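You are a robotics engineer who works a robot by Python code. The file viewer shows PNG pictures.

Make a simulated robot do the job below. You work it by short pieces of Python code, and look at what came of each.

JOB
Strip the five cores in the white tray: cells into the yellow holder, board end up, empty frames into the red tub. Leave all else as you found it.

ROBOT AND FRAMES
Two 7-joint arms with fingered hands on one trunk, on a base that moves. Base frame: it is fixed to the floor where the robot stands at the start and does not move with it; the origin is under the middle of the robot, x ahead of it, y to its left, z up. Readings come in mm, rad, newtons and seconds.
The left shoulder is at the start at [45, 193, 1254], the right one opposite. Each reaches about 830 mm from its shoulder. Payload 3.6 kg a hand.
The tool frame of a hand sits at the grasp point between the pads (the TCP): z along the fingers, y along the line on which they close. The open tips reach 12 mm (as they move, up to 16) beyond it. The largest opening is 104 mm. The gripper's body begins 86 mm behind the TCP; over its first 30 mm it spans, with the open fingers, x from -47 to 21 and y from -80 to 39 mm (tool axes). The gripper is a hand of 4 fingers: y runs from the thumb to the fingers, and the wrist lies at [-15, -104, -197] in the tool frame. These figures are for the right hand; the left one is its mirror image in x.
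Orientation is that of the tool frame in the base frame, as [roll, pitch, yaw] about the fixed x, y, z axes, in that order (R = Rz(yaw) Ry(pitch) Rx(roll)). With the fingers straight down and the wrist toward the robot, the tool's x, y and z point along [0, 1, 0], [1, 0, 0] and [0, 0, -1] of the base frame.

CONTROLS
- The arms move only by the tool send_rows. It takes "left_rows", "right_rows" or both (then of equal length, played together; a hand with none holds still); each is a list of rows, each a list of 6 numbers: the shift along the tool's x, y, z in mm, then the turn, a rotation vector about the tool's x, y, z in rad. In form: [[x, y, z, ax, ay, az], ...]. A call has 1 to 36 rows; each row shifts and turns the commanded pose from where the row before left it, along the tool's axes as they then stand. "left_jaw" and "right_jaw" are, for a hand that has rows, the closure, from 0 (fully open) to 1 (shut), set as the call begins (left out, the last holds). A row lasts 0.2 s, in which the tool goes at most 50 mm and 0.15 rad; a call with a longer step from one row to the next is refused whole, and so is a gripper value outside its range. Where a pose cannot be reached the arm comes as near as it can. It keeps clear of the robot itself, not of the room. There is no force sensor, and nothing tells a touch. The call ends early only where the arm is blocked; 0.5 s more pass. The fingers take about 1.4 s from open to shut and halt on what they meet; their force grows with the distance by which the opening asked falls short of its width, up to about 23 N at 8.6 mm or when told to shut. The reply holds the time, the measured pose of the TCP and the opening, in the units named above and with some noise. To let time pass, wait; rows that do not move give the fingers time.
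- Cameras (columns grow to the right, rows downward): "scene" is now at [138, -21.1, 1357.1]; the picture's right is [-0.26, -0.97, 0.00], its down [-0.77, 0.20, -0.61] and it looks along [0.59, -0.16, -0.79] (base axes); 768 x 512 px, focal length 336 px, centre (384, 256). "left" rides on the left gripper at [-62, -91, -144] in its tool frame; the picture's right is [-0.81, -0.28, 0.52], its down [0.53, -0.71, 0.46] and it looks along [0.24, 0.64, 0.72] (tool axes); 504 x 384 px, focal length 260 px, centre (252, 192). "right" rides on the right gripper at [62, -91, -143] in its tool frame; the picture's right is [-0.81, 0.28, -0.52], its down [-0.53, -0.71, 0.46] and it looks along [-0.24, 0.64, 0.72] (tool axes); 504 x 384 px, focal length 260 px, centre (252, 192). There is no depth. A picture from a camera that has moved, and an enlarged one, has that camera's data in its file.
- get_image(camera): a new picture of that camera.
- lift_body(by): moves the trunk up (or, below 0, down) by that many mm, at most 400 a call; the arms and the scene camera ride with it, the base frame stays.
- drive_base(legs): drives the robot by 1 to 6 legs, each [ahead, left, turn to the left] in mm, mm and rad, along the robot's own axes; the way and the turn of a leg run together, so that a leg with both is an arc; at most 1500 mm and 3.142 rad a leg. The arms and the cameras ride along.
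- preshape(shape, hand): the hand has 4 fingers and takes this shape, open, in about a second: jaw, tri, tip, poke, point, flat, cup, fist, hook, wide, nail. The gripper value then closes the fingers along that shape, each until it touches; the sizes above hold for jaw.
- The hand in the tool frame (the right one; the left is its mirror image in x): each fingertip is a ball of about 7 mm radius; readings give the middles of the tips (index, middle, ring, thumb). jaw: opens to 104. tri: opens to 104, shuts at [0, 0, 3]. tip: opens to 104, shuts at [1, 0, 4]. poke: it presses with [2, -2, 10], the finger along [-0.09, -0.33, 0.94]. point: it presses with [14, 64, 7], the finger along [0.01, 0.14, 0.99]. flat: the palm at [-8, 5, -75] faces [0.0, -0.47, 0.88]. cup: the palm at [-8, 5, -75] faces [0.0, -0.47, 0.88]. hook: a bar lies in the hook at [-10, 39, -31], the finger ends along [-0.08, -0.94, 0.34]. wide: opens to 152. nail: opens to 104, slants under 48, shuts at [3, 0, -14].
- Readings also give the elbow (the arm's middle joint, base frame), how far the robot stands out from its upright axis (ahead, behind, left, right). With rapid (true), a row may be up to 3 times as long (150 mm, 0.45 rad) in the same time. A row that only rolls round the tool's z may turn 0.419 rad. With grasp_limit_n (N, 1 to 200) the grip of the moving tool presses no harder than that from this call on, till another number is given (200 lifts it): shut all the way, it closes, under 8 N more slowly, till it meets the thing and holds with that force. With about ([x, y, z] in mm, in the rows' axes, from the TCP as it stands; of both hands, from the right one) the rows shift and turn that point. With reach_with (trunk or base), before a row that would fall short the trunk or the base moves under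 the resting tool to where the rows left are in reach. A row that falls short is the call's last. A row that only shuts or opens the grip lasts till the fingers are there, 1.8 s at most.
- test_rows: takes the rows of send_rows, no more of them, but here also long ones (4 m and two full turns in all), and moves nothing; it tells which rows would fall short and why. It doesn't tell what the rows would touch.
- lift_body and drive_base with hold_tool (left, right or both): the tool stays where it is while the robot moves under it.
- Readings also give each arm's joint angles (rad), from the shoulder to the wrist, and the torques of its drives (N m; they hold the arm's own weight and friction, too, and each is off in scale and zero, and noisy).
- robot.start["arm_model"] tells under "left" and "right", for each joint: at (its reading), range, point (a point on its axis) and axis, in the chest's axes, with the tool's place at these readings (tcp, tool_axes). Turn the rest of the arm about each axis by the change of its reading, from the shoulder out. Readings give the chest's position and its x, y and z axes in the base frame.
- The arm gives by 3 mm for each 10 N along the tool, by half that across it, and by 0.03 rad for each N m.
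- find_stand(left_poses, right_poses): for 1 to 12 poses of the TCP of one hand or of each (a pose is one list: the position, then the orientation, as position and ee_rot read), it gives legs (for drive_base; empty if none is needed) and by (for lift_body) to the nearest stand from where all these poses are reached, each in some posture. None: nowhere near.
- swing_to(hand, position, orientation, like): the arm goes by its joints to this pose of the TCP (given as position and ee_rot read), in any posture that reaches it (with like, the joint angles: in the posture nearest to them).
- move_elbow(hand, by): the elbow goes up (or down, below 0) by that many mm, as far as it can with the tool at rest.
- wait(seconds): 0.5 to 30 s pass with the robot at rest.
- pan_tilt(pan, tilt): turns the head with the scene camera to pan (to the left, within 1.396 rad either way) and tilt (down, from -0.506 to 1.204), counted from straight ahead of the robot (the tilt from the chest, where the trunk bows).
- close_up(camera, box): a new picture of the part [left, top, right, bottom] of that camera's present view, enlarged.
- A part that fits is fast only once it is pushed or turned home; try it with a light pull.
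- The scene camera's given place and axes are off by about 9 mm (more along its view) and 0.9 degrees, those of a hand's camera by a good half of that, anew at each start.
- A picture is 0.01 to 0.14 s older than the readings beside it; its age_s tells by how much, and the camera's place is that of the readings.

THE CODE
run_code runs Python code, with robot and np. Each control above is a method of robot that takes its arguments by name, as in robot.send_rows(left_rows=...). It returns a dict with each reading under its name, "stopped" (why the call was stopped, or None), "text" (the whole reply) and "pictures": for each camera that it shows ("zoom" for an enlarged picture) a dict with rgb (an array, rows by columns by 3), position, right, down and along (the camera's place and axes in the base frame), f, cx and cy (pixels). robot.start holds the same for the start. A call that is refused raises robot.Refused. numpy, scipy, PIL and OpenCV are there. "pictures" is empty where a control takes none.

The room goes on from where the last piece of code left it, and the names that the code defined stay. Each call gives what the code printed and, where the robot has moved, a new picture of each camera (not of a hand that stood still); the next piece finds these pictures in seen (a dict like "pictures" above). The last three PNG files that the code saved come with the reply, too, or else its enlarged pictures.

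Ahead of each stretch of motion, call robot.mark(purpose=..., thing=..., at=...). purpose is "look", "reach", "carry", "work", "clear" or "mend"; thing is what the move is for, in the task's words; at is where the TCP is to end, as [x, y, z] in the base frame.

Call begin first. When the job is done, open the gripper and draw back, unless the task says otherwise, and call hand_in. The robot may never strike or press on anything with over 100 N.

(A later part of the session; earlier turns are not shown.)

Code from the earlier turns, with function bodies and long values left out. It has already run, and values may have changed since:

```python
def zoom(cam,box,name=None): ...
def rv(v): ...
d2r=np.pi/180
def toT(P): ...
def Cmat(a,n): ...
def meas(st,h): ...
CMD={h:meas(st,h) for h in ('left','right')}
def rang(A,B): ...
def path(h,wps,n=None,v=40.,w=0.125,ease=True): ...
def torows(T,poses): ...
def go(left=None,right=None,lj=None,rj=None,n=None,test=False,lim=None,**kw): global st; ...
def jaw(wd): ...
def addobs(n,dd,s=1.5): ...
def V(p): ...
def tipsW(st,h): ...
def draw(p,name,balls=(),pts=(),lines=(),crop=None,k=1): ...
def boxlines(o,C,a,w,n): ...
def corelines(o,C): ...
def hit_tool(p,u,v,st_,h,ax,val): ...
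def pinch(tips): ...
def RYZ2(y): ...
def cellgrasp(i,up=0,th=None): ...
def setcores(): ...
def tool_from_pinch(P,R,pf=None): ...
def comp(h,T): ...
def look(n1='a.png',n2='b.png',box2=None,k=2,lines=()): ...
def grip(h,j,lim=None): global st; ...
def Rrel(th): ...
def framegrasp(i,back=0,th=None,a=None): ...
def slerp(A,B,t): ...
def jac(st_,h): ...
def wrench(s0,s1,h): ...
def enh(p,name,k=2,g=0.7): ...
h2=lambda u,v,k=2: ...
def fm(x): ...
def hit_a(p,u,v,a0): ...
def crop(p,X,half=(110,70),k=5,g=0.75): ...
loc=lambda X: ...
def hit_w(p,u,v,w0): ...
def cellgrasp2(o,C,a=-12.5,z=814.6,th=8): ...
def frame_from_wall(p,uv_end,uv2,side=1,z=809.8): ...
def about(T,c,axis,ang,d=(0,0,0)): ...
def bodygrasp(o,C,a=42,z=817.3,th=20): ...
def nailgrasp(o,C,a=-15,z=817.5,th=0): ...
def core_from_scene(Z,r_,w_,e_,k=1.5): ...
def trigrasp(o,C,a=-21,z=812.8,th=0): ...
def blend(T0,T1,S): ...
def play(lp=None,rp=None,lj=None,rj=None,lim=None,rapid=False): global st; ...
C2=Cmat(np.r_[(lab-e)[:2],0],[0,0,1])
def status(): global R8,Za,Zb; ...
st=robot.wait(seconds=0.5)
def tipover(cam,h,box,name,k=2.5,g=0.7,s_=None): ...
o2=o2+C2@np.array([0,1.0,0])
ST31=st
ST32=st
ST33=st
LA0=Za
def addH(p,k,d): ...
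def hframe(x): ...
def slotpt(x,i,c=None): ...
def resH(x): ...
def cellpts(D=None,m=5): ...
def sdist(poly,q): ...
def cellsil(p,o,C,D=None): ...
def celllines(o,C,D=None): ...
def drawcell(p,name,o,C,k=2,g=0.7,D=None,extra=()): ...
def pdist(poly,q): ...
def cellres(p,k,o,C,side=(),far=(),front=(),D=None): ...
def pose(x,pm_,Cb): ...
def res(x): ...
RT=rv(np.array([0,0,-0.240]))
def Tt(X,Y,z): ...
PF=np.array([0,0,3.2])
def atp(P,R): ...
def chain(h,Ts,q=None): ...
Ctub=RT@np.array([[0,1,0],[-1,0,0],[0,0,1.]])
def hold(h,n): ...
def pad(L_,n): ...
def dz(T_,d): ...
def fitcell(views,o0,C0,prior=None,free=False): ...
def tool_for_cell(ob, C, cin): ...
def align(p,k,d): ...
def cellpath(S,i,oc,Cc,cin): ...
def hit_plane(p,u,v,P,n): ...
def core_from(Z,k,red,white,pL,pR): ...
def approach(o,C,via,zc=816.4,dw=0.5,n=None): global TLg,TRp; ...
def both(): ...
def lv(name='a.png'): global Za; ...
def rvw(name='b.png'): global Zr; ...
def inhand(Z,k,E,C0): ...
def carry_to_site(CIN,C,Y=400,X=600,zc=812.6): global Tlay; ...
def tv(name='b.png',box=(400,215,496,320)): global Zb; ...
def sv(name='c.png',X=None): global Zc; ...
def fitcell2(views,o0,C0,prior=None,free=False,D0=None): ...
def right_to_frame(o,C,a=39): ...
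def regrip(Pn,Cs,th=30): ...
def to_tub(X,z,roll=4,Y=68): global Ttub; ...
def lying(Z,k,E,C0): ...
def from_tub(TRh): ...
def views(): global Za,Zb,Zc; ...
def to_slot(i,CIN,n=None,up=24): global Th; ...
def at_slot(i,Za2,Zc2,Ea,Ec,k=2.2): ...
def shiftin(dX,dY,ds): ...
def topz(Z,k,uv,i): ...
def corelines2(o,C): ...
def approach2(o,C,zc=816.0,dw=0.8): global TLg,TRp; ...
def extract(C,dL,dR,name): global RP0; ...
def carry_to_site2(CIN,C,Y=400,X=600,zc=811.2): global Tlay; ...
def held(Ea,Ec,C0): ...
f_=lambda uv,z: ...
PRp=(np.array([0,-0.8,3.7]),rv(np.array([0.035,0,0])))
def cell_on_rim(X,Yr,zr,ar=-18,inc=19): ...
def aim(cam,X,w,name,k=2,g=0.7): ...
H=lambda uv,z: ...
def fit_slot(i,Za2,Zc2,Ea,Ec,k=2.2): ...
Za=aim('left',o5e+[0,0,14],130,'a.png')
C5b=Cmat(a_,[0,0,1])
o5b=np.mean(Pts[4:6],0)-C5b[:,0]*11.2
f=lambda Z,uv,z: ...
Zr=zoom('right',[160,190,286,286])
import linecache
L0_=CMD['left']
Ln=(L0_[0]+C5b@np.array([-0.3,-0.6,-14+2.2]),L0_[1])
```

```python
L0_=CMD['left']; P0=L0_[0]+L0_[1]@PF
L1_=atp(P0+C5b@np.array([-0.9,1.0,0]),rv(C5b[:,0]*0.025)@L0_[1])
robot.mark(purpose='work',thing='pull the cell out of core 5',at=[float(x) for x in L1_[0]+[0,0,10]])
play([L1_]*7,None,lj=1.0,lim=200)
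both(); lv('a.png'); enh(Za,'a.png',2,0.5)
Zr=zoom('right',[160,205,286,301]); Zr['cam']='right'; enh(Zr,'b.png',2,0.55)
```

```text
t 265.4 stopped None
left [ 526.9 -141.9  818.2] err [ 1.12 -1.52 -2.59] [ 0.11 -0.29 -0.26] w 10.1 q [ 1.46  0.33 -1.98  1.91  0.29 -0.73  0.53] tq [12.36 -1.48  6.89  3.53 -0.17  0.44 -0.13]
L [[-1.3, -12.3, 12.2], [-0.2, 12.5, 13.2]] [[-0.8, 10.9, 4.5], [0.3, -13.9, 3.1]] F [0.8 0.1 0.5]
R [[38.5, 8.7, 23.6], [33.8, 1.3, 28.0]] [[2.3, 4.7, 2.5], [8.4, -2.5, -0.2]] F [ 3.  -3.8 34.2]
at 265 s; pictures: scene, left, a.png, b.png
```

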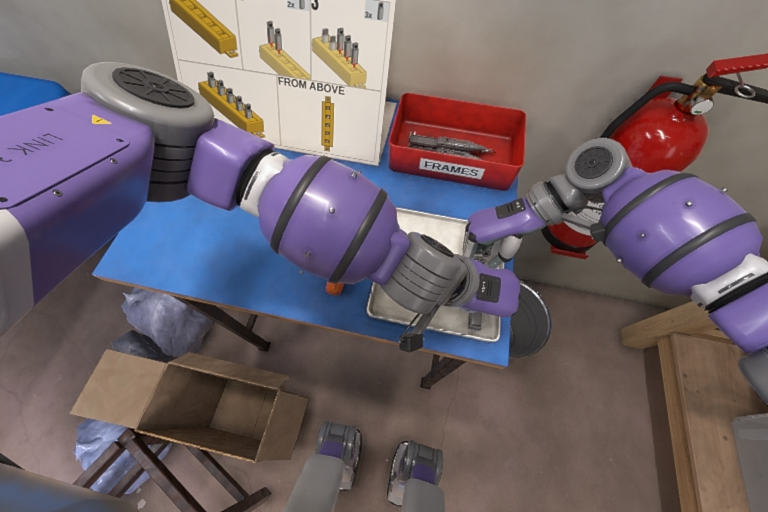

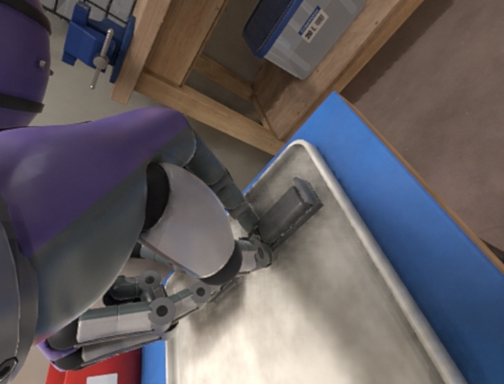

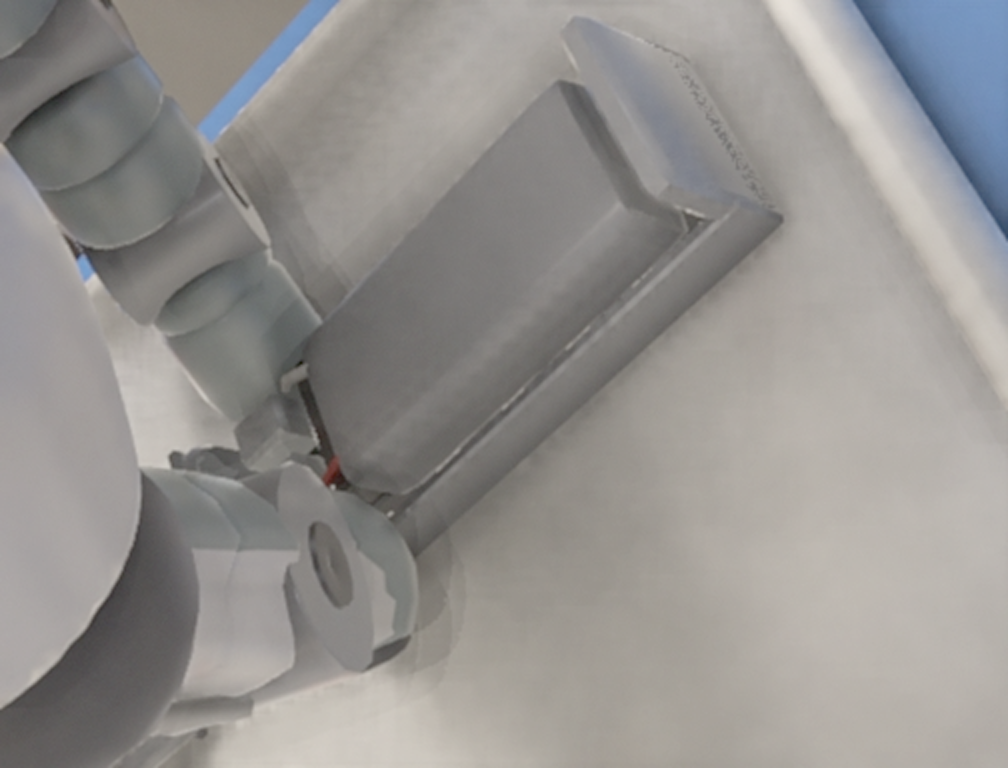

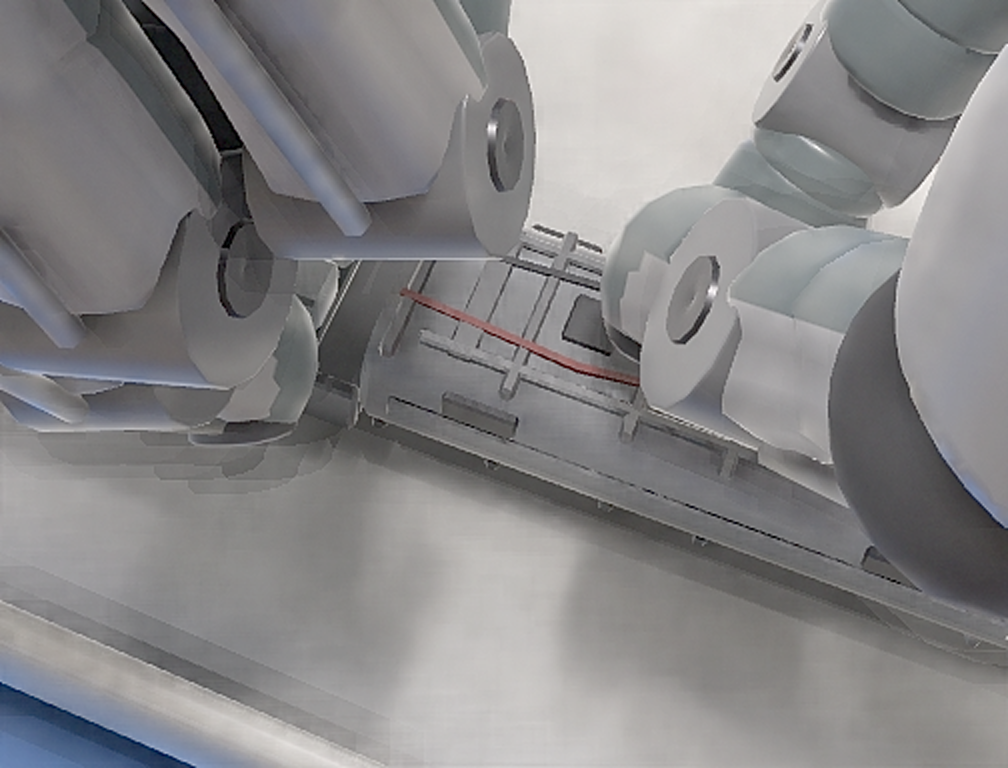

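```python
LP5=CMD['left']; RF2=st
play([dz(LP5,6)],None)
both(); print(wrench(RF2,st,'left')[0].round(1),wrench(RF2,st,'right')[0].round(1)); lv('a.png'); enh(Za,'a.png',2,0.5)
Zr=zoom('right',[160,205,286,301]); Zr['cam']='right'; enh(Zr,'b.png',2,0.55)
```

```text
t 266.0 stopped None
left [ 526.8 -141.3  825.3] err [ 1.02 -0.92 -1.49] [ 0.22 -0.31 -0.33] w 9.9 q [ 1.49  0.33 -1.98  1.92  0.3  -0.74  0.54] tq [13.46 -0.7   7.18  3.39 -0.24  0.28 -0.15]
L [[-1.5, -11.7, 19.3], [-0.3, 13.1, 20.3]] [[-0.8, 10.9, 4.5], [0.3, -13.9, 3.1]] F [ 0.1 -1.5 -1.6]
R [[38.5, 8.8, 23.6], [33.8, 1.4, 28.0]] [[2.3, 4.7, 2.5], [8.4, -2.5, -0.2]] F [ 3.7 -3.8 33.8]
[-0.6 -1.6 -2. ] [ 0.7 -0.  -0.4]
at 266 s; pictures: scene, left, a.png, b.png
```

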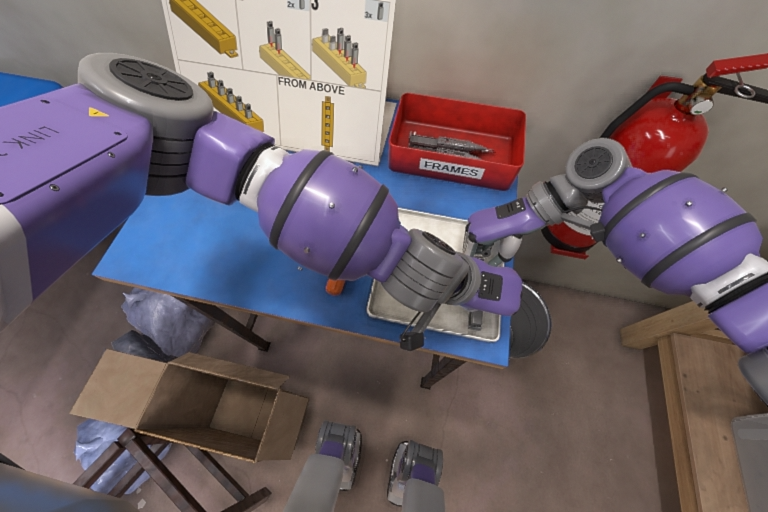

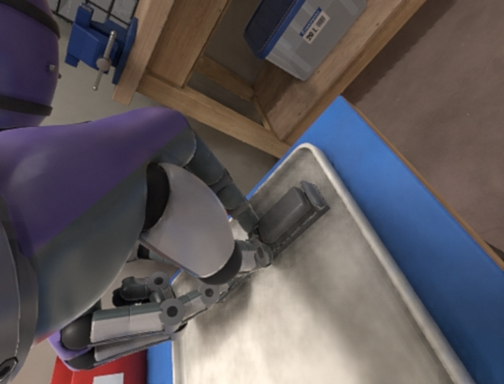

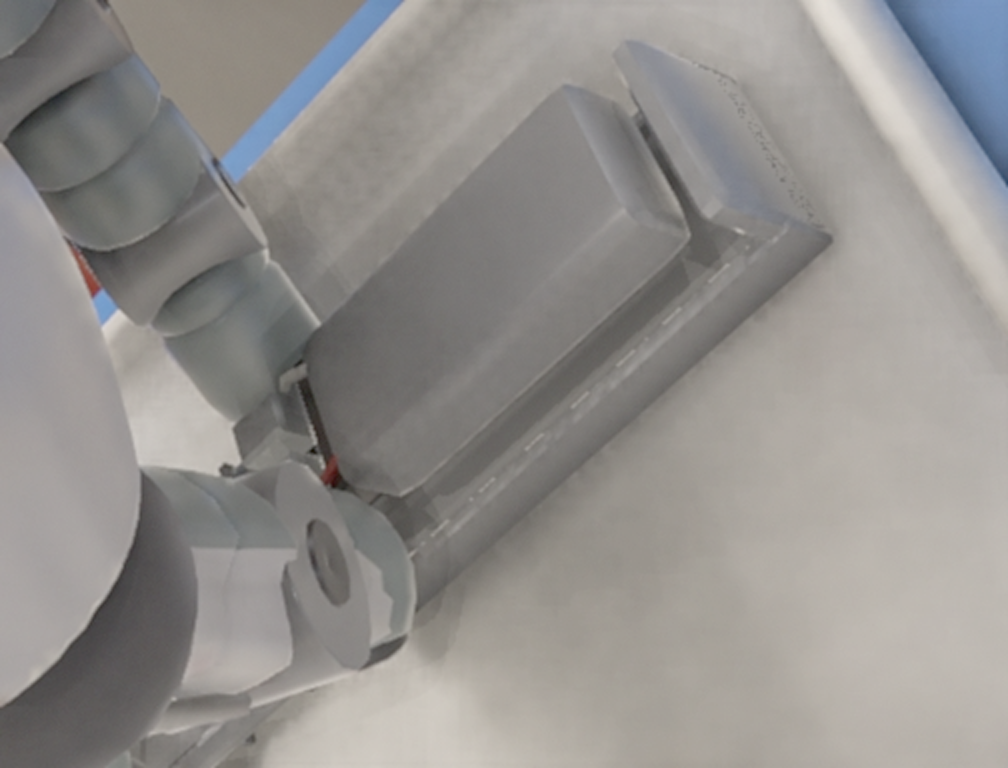

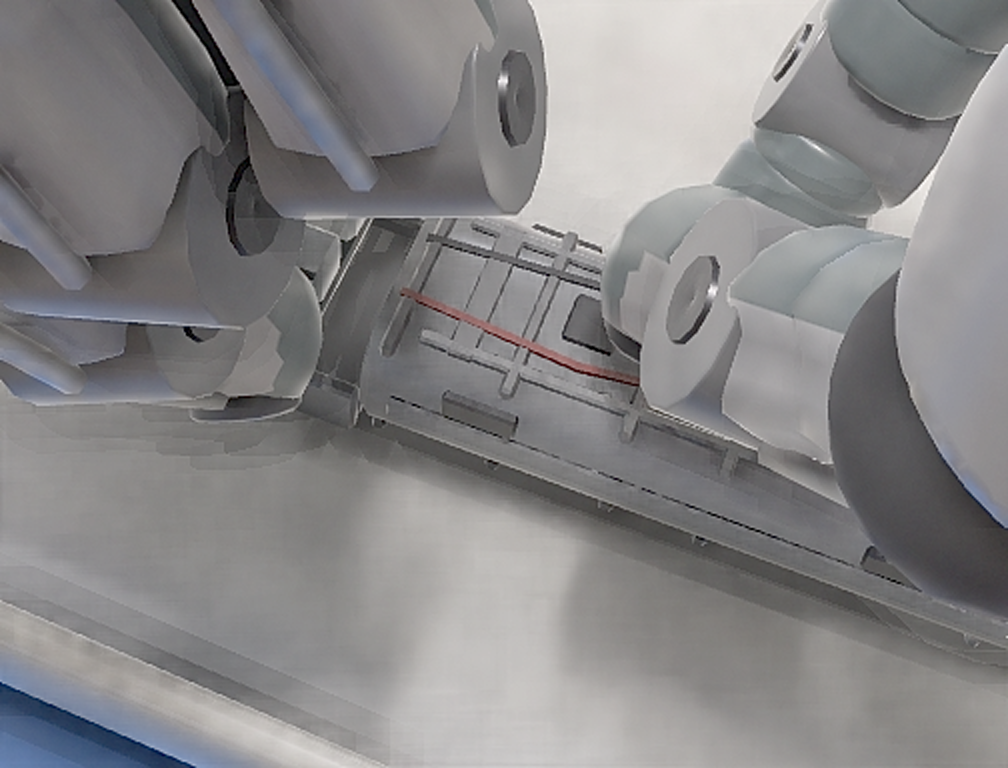

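```python
L0_=CMD['left']; R0_=CMD['right']
robot.mark(purpose='work',thing='lift the cell out of core 5',at=[float(x) for x in L0_[0]+[0,0,28]])
play([dz(L0_,d) for d in (0,3,12,22,28)],None,lj=1.0,lim=8)
pl,Rl=meas(st,'left'); pm=tipsW(st,'left')[[0,3]].mean(0)
lv('a.png'); enh(Za,'a.png',2,0.5); print(st['left_fingertips'])
Zr=zoom('right',[150,170,300,284]); Zr['cam']='right'; enh(Zr,'b.png',2,0.55)
```

```text
t 267.5 stopped None
left [ 525.4 -141.2  851.9] err [-0.38 -0.82 -2.89] [ 0.29 -0.5  -0.35] w 12.1 q [ 1.54  0.34 -1.96  2.    0.36 -0.78  0.53] tq [12.72 -0.99  7.29  2.29 -0.4   0.31 -0.11]
[[-1.0, 11.0, 3.5], [8.2, -1.9, -58.2], [24.8, -3.8, -64.7], [0.3, -13.9, 3.1]]
at 267 s; pictures: scene, left, a.png, b.png
```

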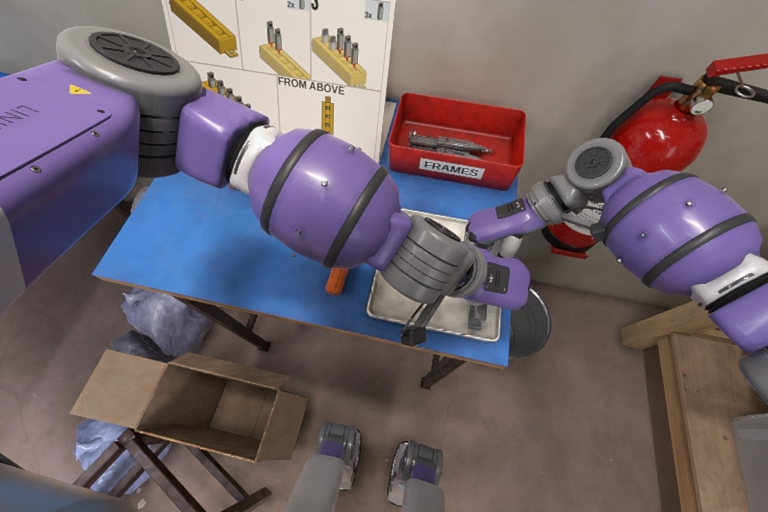

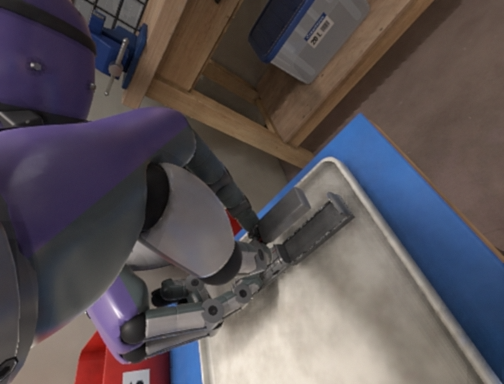

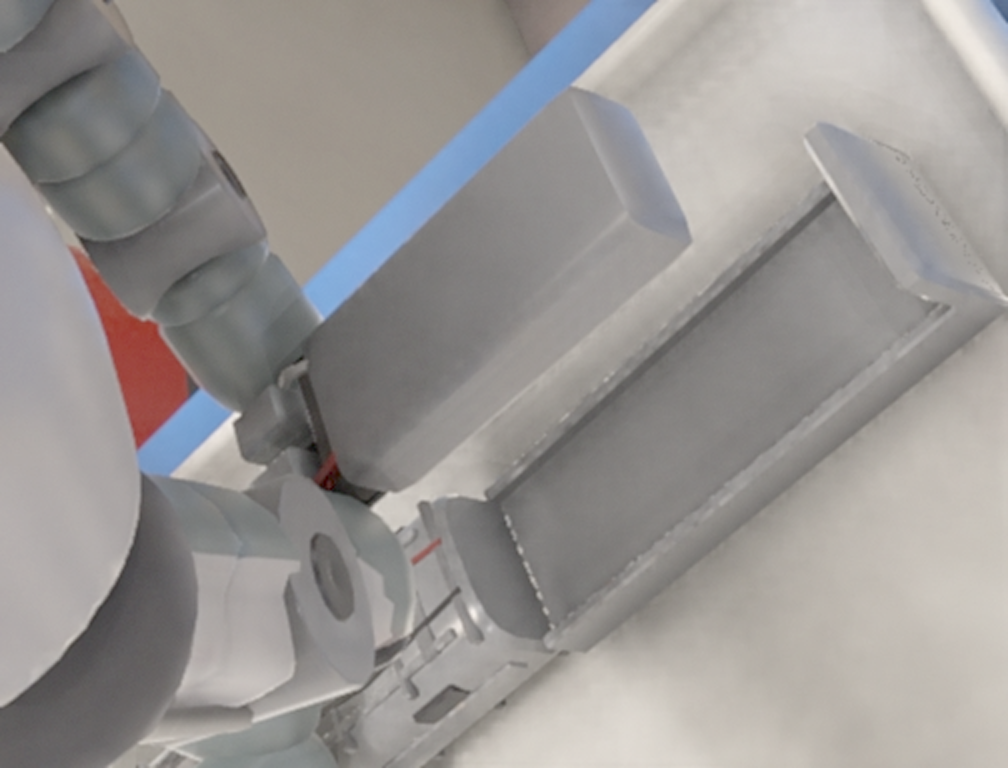

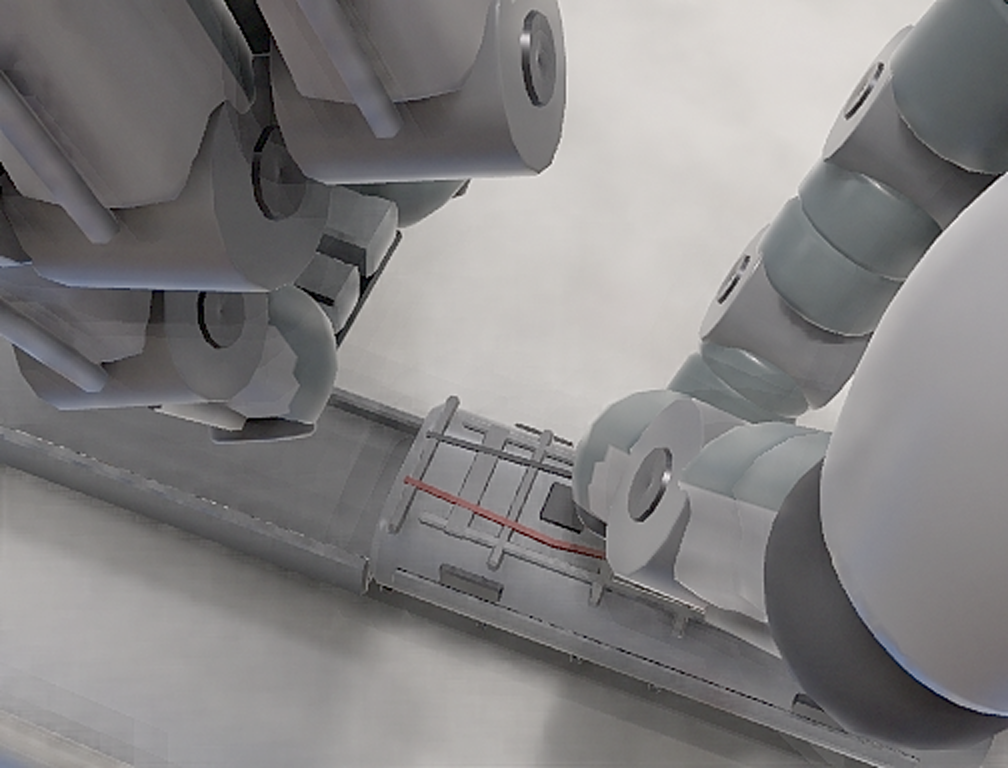

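```python
Ea=dict(side=[(330,315),(450,205),(565,93),(615,103),(655,160),(688,228),(405,488),(550,366),(680,250)],front=[(314,392),(334,452)])
oc,Cc,D=fitcell2([(Za,2,Ea,.2,.3)],pm+C5b@np.array([2.5,0,-2.5]),C5b,prior=lambda o,C:np.r_[(C[:,1]@(pm-o))/.8,(C[:,2]@(pm-o)-2.8)/1.,C[2,1]/.04])
print('pinch',(Cc.T@(pm-oc)).round(1),'incl',np.degrees(np.arcsin(Cc[2,0])).round(1)); CIN=(Rl.T@(oc-pl),Rl.T@Cc)
oR=Tt(610,174.3,821); CR=Cmat(RT@[0,np.cos(19*d2r),np.sin(19*d2r)],[0,0,1]); Rl_=CR@CIN[1].T; TLl=(oR-Rl_@CIN[0],Rl_)
L0_=CMD['left']; R0_=CMD['right']
W1=(Tt(545,92,868),slerp(L0_[1],Rl_,0.33))
lp,_=path('left',[(L0_[0]+Tt(-5,35,9),slerp(L0_[1],Rl_,0.08)),W1],v=24,w=0.1); print(len(lp))
chain('left',[W1,dz(TLl,15),TLl])
robot.mark(purpose='reach',thing='the empty frame of core 5',at=[float(x) for x in o5b+C5b@[39,0,17]])
play(lp[:3],[dz(R0_,7),dz(R0_,16),dz(R0_,22.5)])
Pf=o5b+C5b@[39,0,0]; Pf[2]=815.2; TRf=comp('right',tool_from_pinch(Pf,C5b@Rrel(11),PRp))
rp=blend(CMD['right'],TRf,[(0.1,-0.08),(0.45,-0.08),(0.8,0.3),(1,0.8),(1,1)]); n=max(len(rp),len(lp)-3)
play(pad(lp[3:],n),pad(rp,n),rj=jaw(28))
print('R',((tipsW(st,'right')[[0,3]]-o5b)@C5b).round(1),st['left_fingertips'])
rvw('b.png')
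```

```text
shift [-0.2 -1.  -0.6] rot [ 1.7 -2.  -2. ] dims [np.float64(37.4), np.float64(16.2), np.float64(8.6)] offs [ 0.  -0.1] rms 0.53
pinch [-2.2  1.   3.1] incl 2.0
7
left [545.  93. 868.] err 0.0 margin 0.25 [ 0.83  0.54 -1.32  2.26  0.01 -1.37  0.29] elbow [ 388.  425. 1010.]
left [610. 170. 841.] err 0.0 margin 0.32 [ 0.36 -0.08 -0.69  1.79 -0.94 -1.56  0.33] elbow [277. 244. 945.]
left [610. 170. 826.] err 0.0 margin 0.33 [ 0.36 -0.07 -0.7   1.75 -0.93 -1.54  0.38] elbow [278. 248. 945.]
t 268.6 stopped None
left [533.5 -90.3 864. ] err [ 1.19 -1.44 -1.35] [-0.05 -0.45 -0.17] w 12.1 q [ 1.48  0.46 -1.93  2.17  0.21 -1.04  0.68] tq [11.95 -1.02  6.49  3.22 -0.47  0.2  -0.18]
right [ 565.1 -146.5  832.8] err [ 1.51 -0.37  1.09] [-0.13  0.09  0.15] w 5.2 q [ 1.08  0.62 -1.06  1.38  1.73 -1.37 -1.02] tq [10.3   2.86  7.25  2.92  0.79 -0.17 -0.02]
t 270.5 stopped None
left [553.3 -41.1 866.7] err [ 2.05 -0.92 -1.3 ] [ 0.09 -0.19 -0.14] w 12.1 q [ 1.41  0.52 -1.91  2.26  0.1  -1.34  0.84] tq [11.03  0.7   6.39  4.12 -0.7   0.04 -0.11]
right [ 568.  -147.2  819. ] err [ 1.37 -0.3   1.23] [-0.37  0.13  0.42] w 26.4 q [ 1.01  0.7  -1.05  1.54  1.61 -1.21 -1.04] tq [9.66 3.6  7.25 3.23 0.66 0.15 0.02]
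R [[ 39.   20.9  14.4]
 [ 39.2 -21.2  14.2]] [[-1.0, 11.0, 3.5], [8.2, -1.9, -58.2], [24.8, -3.8, -64.7], [-0.2, -14.9, 3.2]]
at 271 s; pictures: scene, right, left, b.png
```

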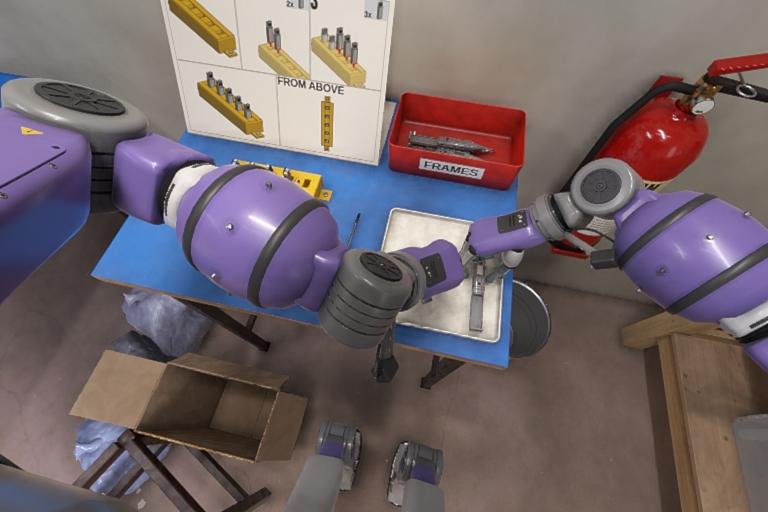

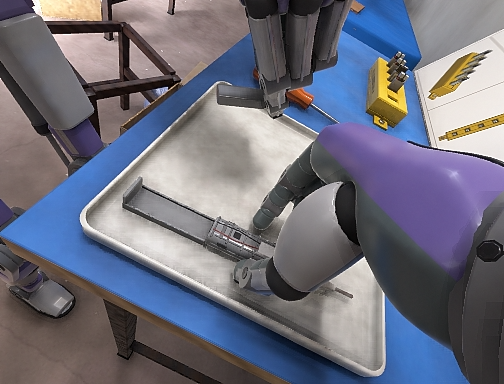

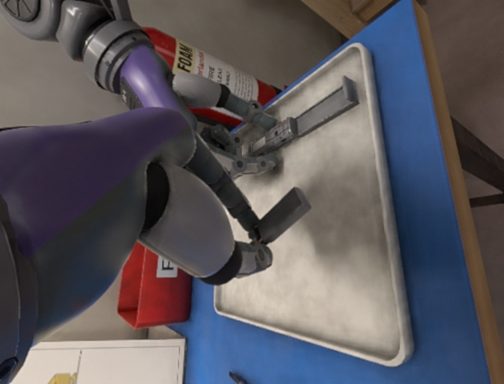

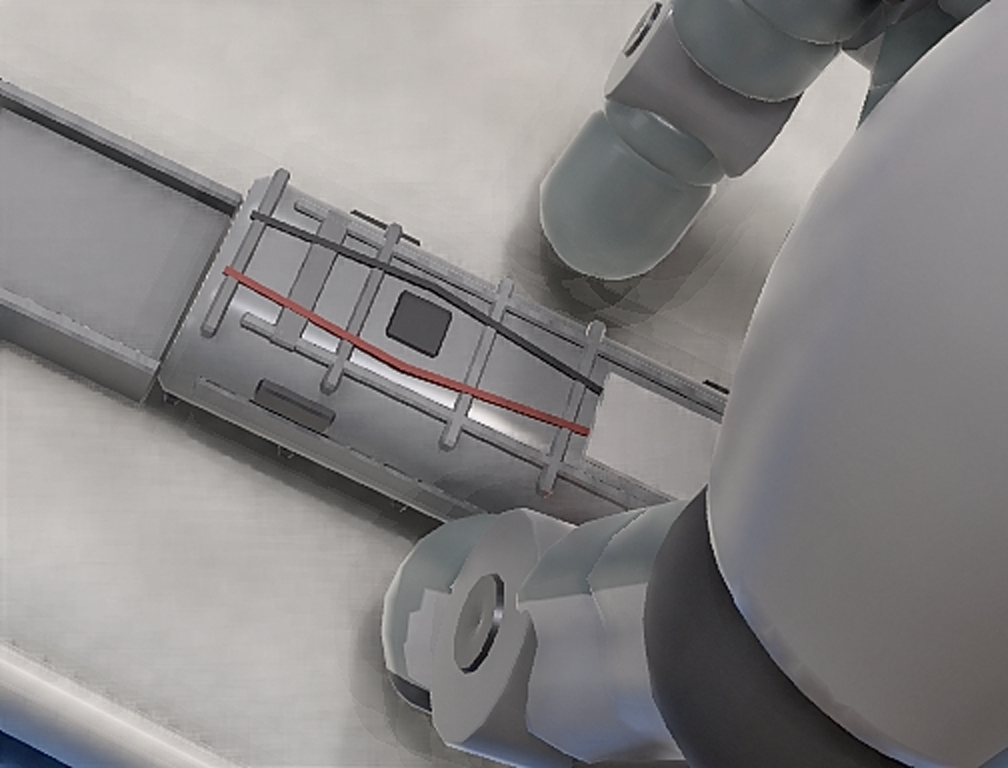

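```python
play(None,[dz(CMD['right'],-0.8)]*3,rj=1.0,lim=12)
print('R',((tipsW(st,'right')[[0,3]]-o5b)@C5b).round(1))
Zc=zoom('right',[208,62,298,130]); Zc['cam']='right'; enh(Zc,'b.png',2,0.7); lv('a.png'); enh(Za,'a.png',2,0.55)
```

```text
t 272.1 stopped None
right [ 568.8 -146.6  816.9] err [ 2.17  0.3  -0.07] [-0.37  0.13  0.42] w 16.0 q [ 1.01  0.7  -1.05  1.54  1.61 -1.21 -1.05] tq [9.72 4.03 7.35 3.34 0.69 0.17 0.02]
R [[ 38.6  16.   12.1]
 [ 39.8 -13.   11.2]]
at 272 s; pictures: scene, right, b.png, a.png
```

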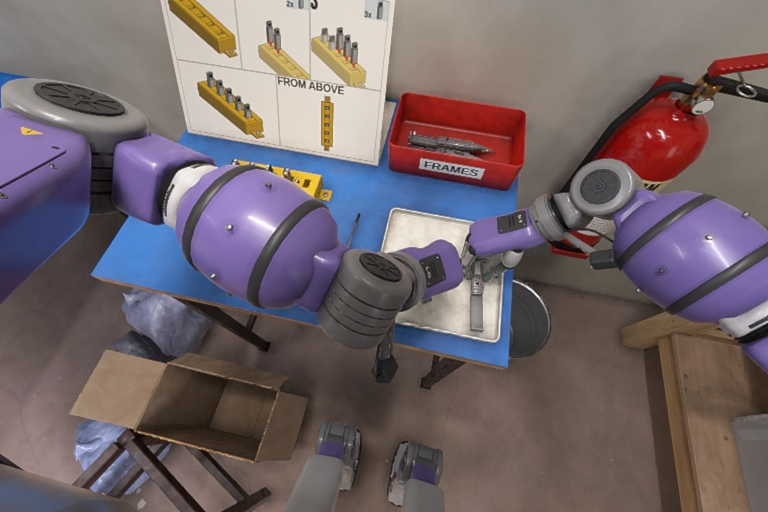

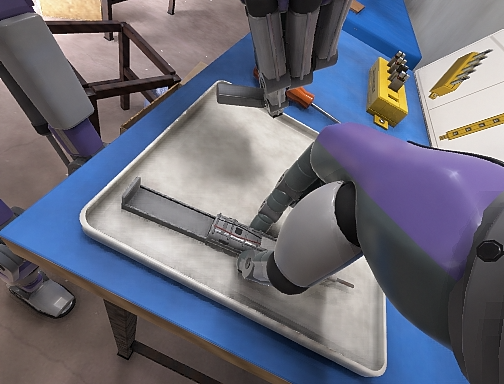

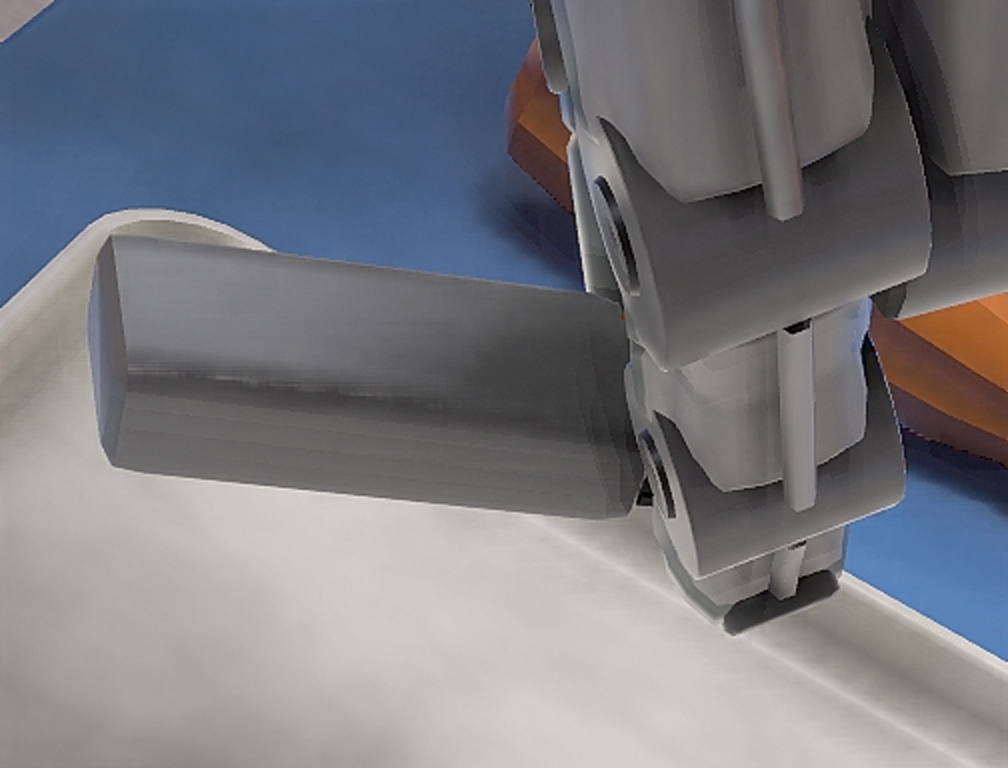

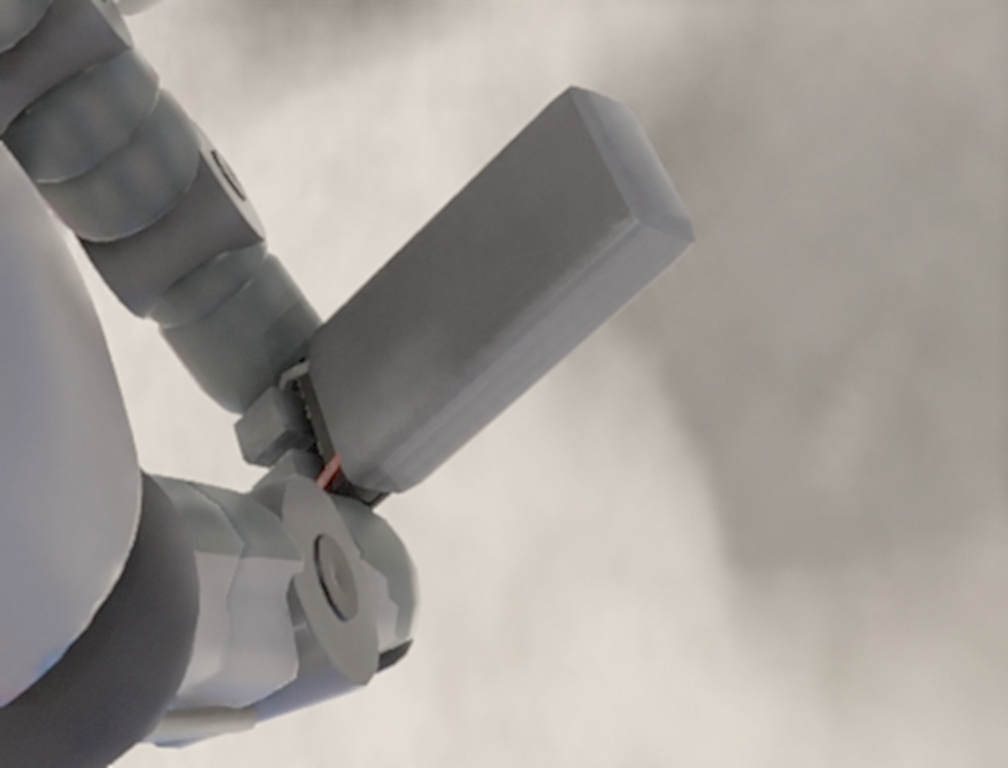

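```python
Ea=dict(side=[(330,316),(450,205),(565,93),(617,103),(657,160),(690,226),(407,487),(550,366),(682,251)],front=[(316,392),(336,452)])
Ec=dict(side=[(125,236),(350,263),(580,292),(125,469),(360,497),(600,519),(95,270),(88,340),(102,440)])
pl,Rl=meas(st,'left'); pm=tipsW(st,'left')[[0,3]].mean(0)
oc,Cc,D=fitcell2([(Za,2,Ea,.2,.3),(Zc,2,Ec,.2,1.2)],pl+Rl@CIN[0],Rl@CIN[1],prior=lambda o,C:np.r_[(C[:,1]@(pm-o))/1.,(C[:,2]@(pm-o)-2.8)/1.5])
print('pinch',(Cc.T@(pm-oc)).round(1)); CIN=(Rl.T@(oc-pl),Rl.T@Cc); print(CIN[1].round(3))
oR=Tt(610,174.3,821); Rl_=CR@CIN[1].T; TLl=(oR-Rl_@CIN[0],Rl_); L0_=CMD['left']; R0_=CMD['right']
lp,rows=path('left',[(Tt(585,145,860),slerp(L0_[1],Rl_,0.6)),dz(TLl,14)],v=24,w=0.12)
Rtub=rv(-RT[:,1]*4*d2r)@Ctub@Rrel(11); Ttub=atp(Tt(850,68,850),Rtub)
wr=[(R0_[0]+Tt(4,0,38),R0_[1]),(Tt(680,8,905),slerp(R0_[1],Rtub,0.16)),(Tt(790,50,918),slerp(R0_[1],Rtub,0.62)),(Tt(845,68,900),Rtub),Ttub]
rp,_=path('right',wr,v=45,w=0.138); n=len(rp); lp=pad(hold('left',n-len(lp)-1)+lp,n); print(n)
print(robot.test_rows(left_rows=torows(CMD['left'],lp),right_rows=torows(CMD['right'],rp))['text'][:260])
pr_,Rr_=meas(st,'right'); plF=Rr_.T@(o5b+C5b@[-52,0,0]-pr_)
for T_,U_ in zip(lp,rp):
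    o_=T_[0]+T_[1]@CIN[0]; C_=T_[1]@CIN[1]
    print(toT(T_[0]).round(0),'bot',toT(o_-44.4*C_[:,0]).round(0),'Lkn',toT(T_[0]+T_[1]@[0,45,-60]).round(0),'Lcam',toT(T_[0]+T_[1]@[-62,-91,-144]).round(0),'| R',toT(U_[0]).round(0),'plate',toT(U_[0]+U_[1]@plF).round(0),'Rcam',toT(U_[0]+U_[1]@[62,-91,-143]).round(0))
```

```text
shift [-4.1  0.4 -1.9] rot [-0.4  0.4 -0.3] dims [np.float64(37.4), np.float64(16.2), np.float64(8.6)] offs [ 0.1 -0.1 -0.5 -1.8] rms 0.62
pinch [1.6 1.  4.8]
[[ 0.95  0.03  0.32]
 [ 0.02 -1.    0.05]
 [ 0.32 -0.04 -0.95]]
17
every row is in reach
left fingertips at the last pose, as now bent (base frame): [[647.0, 20.0, 839.0], [624.0, -6.0, 892.0], [623.0, 3.0, 908.0], [621.0, 26.0, 839.0]]
right fingertips at the last pose, as now bent (base frame): [[858.0, -138.0, 850.0], [832
[545.  93. 868.] bot [506.  71. 854.] Lkn [546.  40. 921.] Lcam [397. 107. 972.] | R [587.  -8. 840.] plate [495. -14. 824.] Rcam [ 558. -106.  988.]
[545.  93. 868.] bot [506.  71. 854.] Lkn [546.  40. 921.] Lcam [397. 107. 972.] | R [598.  -6. 868.] plate [505.  -9. 853.] Rcam [ 565. -103. 1016.]
[545.  93. 868.] bot [506.  71. 854.] Lkn [546.  40. 921.] Lcam [397. 107. 972.] | R [637.   0. 891.] plate [545.   7. 876.] Rcam [ 594.  -93. 1040.]
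[545.  93. 868.] bot [506.  71. 854.] Lkn [546.  40. 921.] Lcam [397. 107. 972.] | R [678.   8. 905.] plate [587.  25. 889.] Rcam [ 625.  -81. 1053.]
[545.  93. 868.] bot [506.  71. 854.] Lkn [546.  40. 921.] Lcam [397. 107. 972.] | R [702.  15. 909.] plate [614.  42. 893.] Rcam [ 639.  -67. 1057.]
[548.  98. 868.] bot [511.  75. 854.] Lkn [552.  45. 921.] Lcam [399. 104. 971.] | R [724.  23. 912.] plate [640.  61. 896.] Rcam [ 650.  -51. 1060.]
[555. 107. 867.] bot [520.  80. 852.] Lkn [563.  54. 920.] Lcam [404.  97. 968.] | R [743.  30. 915.] plate [664.  79. 899.] Rcam [ 660.  -34. 1062.]
[562. 117. 866.] bot [530.  87. 850.] Lkn [575.  64. 918.] Lcam [412.  88. 964.] | R [760.  38. 916.] plate [688.  96. 901.] Rcam [ 670.  -16. 1063.]
[569. 126. 865.] bot [541.  93. 847.] Lkn [587.  74. 916.] Lcam [421.  80. 959.] | R [775.  45. 918.] plate [711. 112. 902.] Rcam [ 679.    3. 1064.]
[576. 135. 863.] bot [552. 100. 845.] Lkn [598.  84. 913.] Lcam [432.  72. 954.] | R [789.  51. 918.] plate [735. 125. 902.] Rcam [ 688.   21. 1064.]
[583. 143. 861.] bot [563. 106. 841.] Lkn [610.  94. 911.] Lcam [445.  63. 948.] | R [803.  55. 917.] plate [758. 136. 902.] Rcam [ 699.   38. 1064.]
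[590. 151. 858.] bot [574. 112. 838.] Lkn [621. 105. 908.] Lcam [460.  56. 941.] | R [817.  60. 916.] plate [782. 145. 900.] Rcam [ 711.   55. 1061.]
[596. 159. 854.] bot [586. 119. 833.] Lkn [632. 115. 904.] Lcam [477.  48. 934.] | R [829.  64. 912.] plate [805. 153. 897.] Rcam [ 723.   72. 1058.]
[603. 166. 849.] bot [597. 126. 827.] Lkn [642. 125. 899.] Lcam [495.  42. 925.] | R [838.  67. 907.] plate [826. 158. 891.] Rcam [ 734.   88. 1052.]
[608. 171. 845.] bot [606. 131. 823.] Lkn [650. 133. 895.] Lcam [509.  38. 918.] | R [845.  69. 899.] plate [844. 161. 884.] Rcam [ 744.  102. 1045.]
[611. 173. 843.] bot [610. 133. 821.] Lkn [653. 137. 893.] Lcam [516.  36. 914.] | R [849.  69. 871.] plate [847. 161. 856.] Rcam [ 747.  102. 1017.]
[611. 173. 843.] bot [610. 133. 821.] Lkn [653. 137. 893.] Lcam [516.  36. 914.] | R [850.  68. 853.] plate [849. 160. 838.] Rcam [748. 102. 999.]
at 272 s; pictures: scene
```

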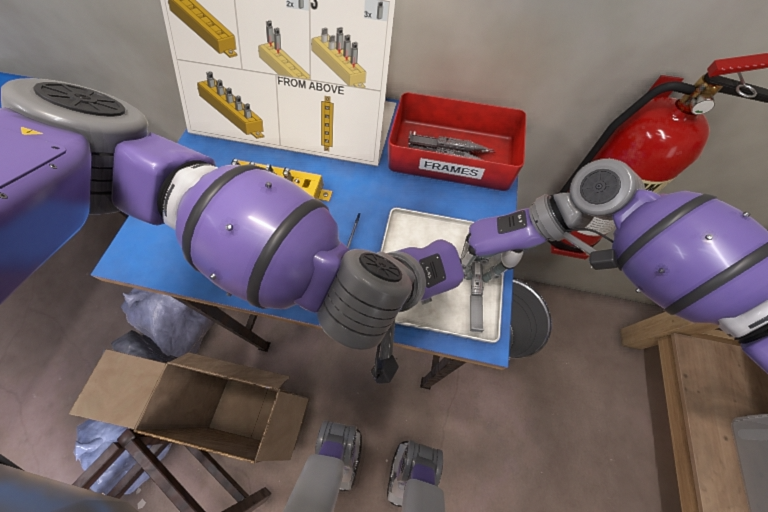

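```python
CIN=(Rl.T@(pm-Cc@np.array([-2.4,0.6,3.0])-pl),Rl.T@Cc); Rl_=CR@CIN[1].T; TLl=(oR-Rl_@CIN[0],Rl_)
lp,rows=path('left',[(Tt(585,145,860),slerp(L0_[1],Rl_,0.6)),dz(TLl,13)],v=24,w=0.12)
Ttub=atp(Tt(845,68,847),Rtub)
wr=[(R0_[0]+Tt(6,-2,38),R0_[1]),(Tt(682,-6,903),slerp(R0_[1],Rtub,0.16)),(Tt(790,48,918),slerp(R0_[1],Rtub,0.62)),(Tt(843,68,900),Rtub),Ttub]
rp,_=path('right',wr,v=44,w=0.138); rp=rp[:-1]+[dz(Ttub,5),Ttub]; n=len(rp); lp=pad(hold('left',n-len(lp)-1)+lp,n)
t_=robot.test_rows(left_rows=torows(CMD['left'],lp),right_rows=torows(CMD['right'],rp))['text']; print(n,t_[:30])
robot.mark(purpose='carry',thing='the empty frame of core 5 to the red tub',at=[float(x) for x in Ttub[0]])
if t_.startswith('every'): play(lp,rp)
print(st['left_fingertips'],st['right_fingertips'])
lv('a.png'); Zr=zoom('right',[60,110,400,370]); enh(Zr,'b.png',2,0.7)
pl,Rl=meas(st,'left'); oc,Cc=pl+Rl@CIN[0],Rl@CIN[1]; print(toT(oc).round(1))
drawcell(Za,'a.png',oc,Cc,extra=[(Tt(560,161.3,814),Tt(670,162.3,814)),(Tt(560,163.6,814),Tt(670,164.6,814))])
```

```text
18 every row is in reach
left fin
t 276.2 stopped None
left [634.9  17.7 836. ] err [ 0.94 -1.63 -3.16] [ 0.46 -0.   -0.23] w 11.6 q [ 1.21  0.27 -1.68  1.76  0.09 -2.    1.25] tq [13.2  -1.43  5.89  3.76 -0.64 -0.17 -0.18]
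right [ 838.5 -134.8  849.8] err [ 1.91  0.55 -0.33] [-0.01  0.09  0.34] w 15.4 q [ 1.21  0.23 -1.02  1.08  0.44 -0.87  0.87] tq [13.59 -1.77  6.02  3.81 -0.08  0.95  0.  ]
[[-1.0, 13.1, 4.1], [8.2, -1.9, -58.2], [24.8, -3.8, -64.7], [-0.9, -14.4, 3.0]] [[1.2, 14.5, 4.2], [-8.4, -2.4, -59.3], [-24.8, -2.8, -65.7], [-0.3, -14.6, 3.5]]
[611.1 173.6 830.9]
at 276 s; pictures: scene, right, left, b.png, a.png
```

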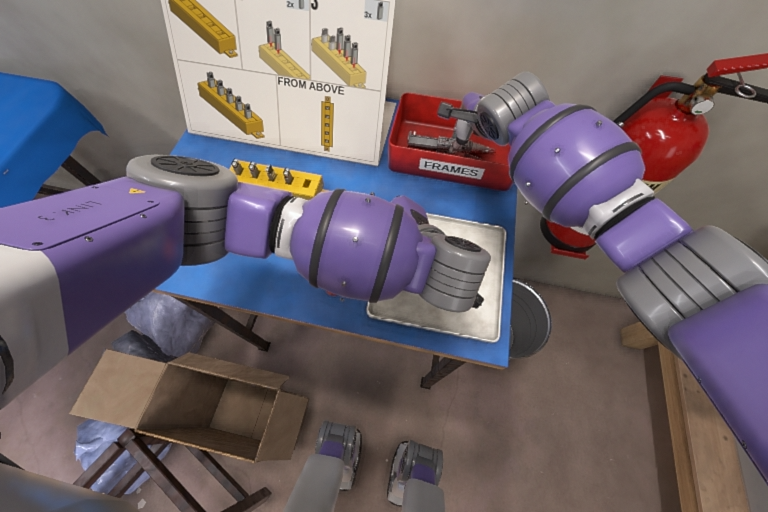

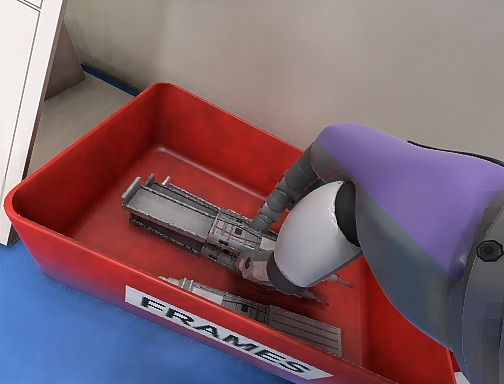

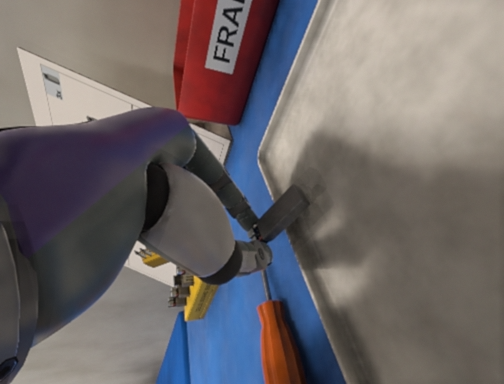

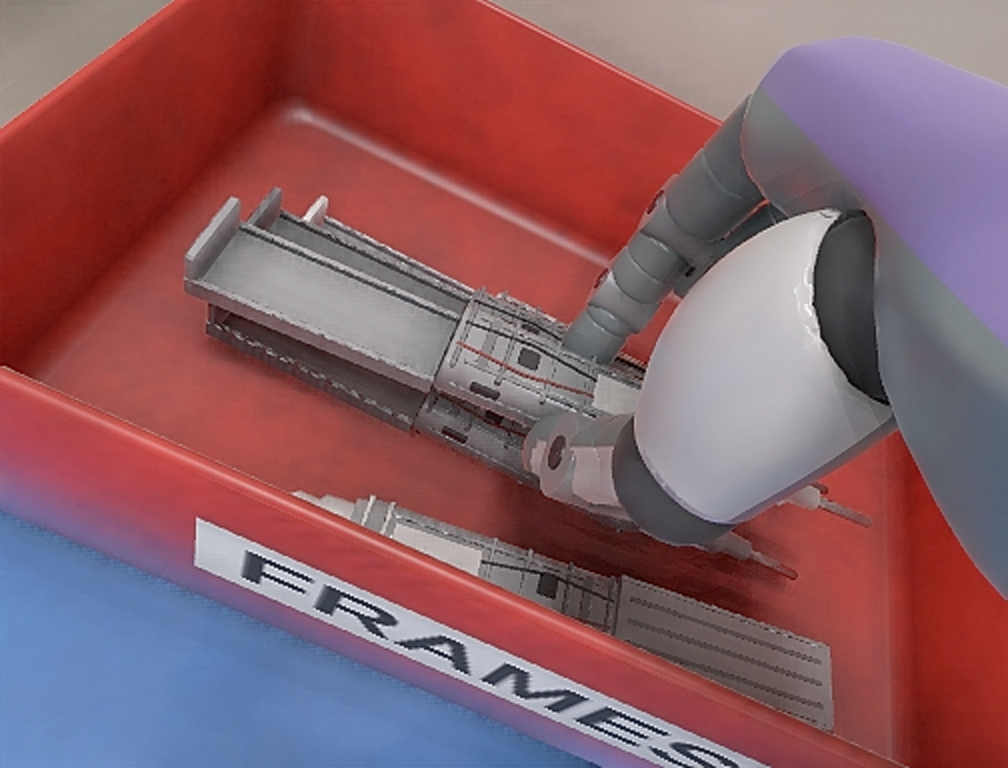

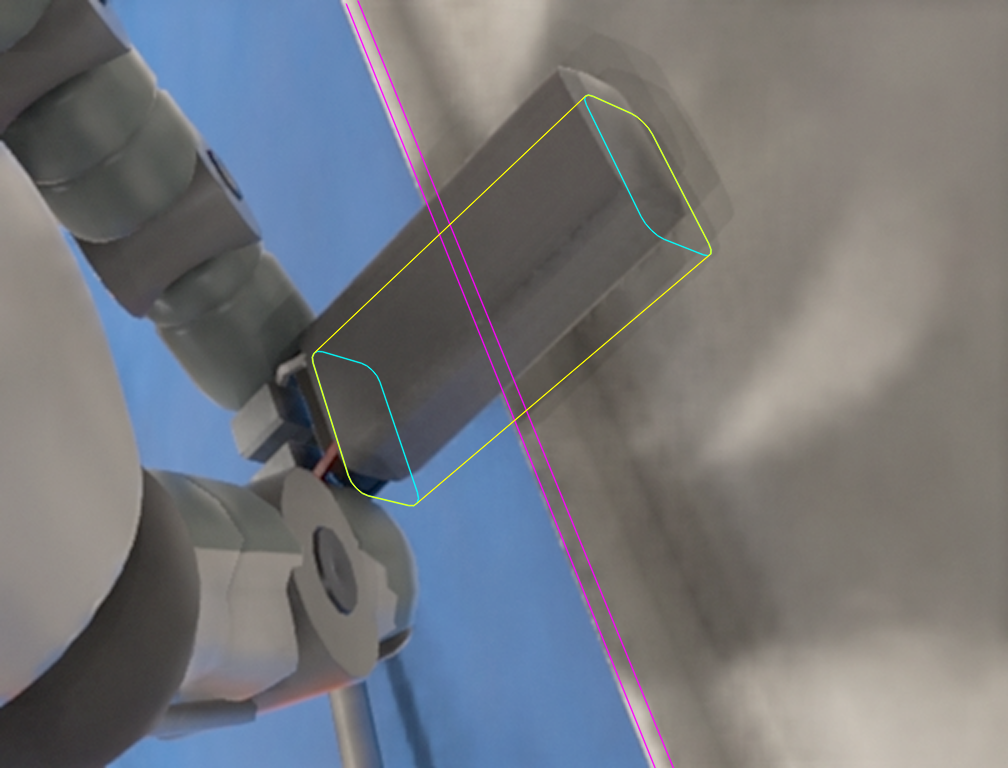

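```python
L0_=CMD['left']; REF=st
robot.mark(purpose='carry',thing='the cell of core 5 onto the tray rim, to change the grip',at=[float(x) for x in L0_[0]+[0,0,-9]])
play([(L0_[0]+Tt(0,0.8,-d),L0_[1]) for d in (4,7.5,9)],None)
pl,Rl=meas(st,'left'); oc,Cc=pl+Rl@CIN[0],Rl@CIN[1]; print(toT(oc).round(1),wrench(REF,st,'left')[0].round(1))
lv('a.png'); enh(Za,'a.png',2,0.55)
```

```text
t 277.0 stopped None
left [635.   20.  827.5] err [ 0.85 -0.11 -2.66] [ 0.46 -0.   -0.12] w 11.5 q [ 1.2   0.27 -1.69  1.74  0.08 -1.98  1.25] tq [12.29 -2.5   5.88  3.22 -0.71 -0.21 -0.08]
[610.7 175.8 822.4] [-0.1  0.3  0.4]
at 277 s; pictures: scene, left, a.png
```

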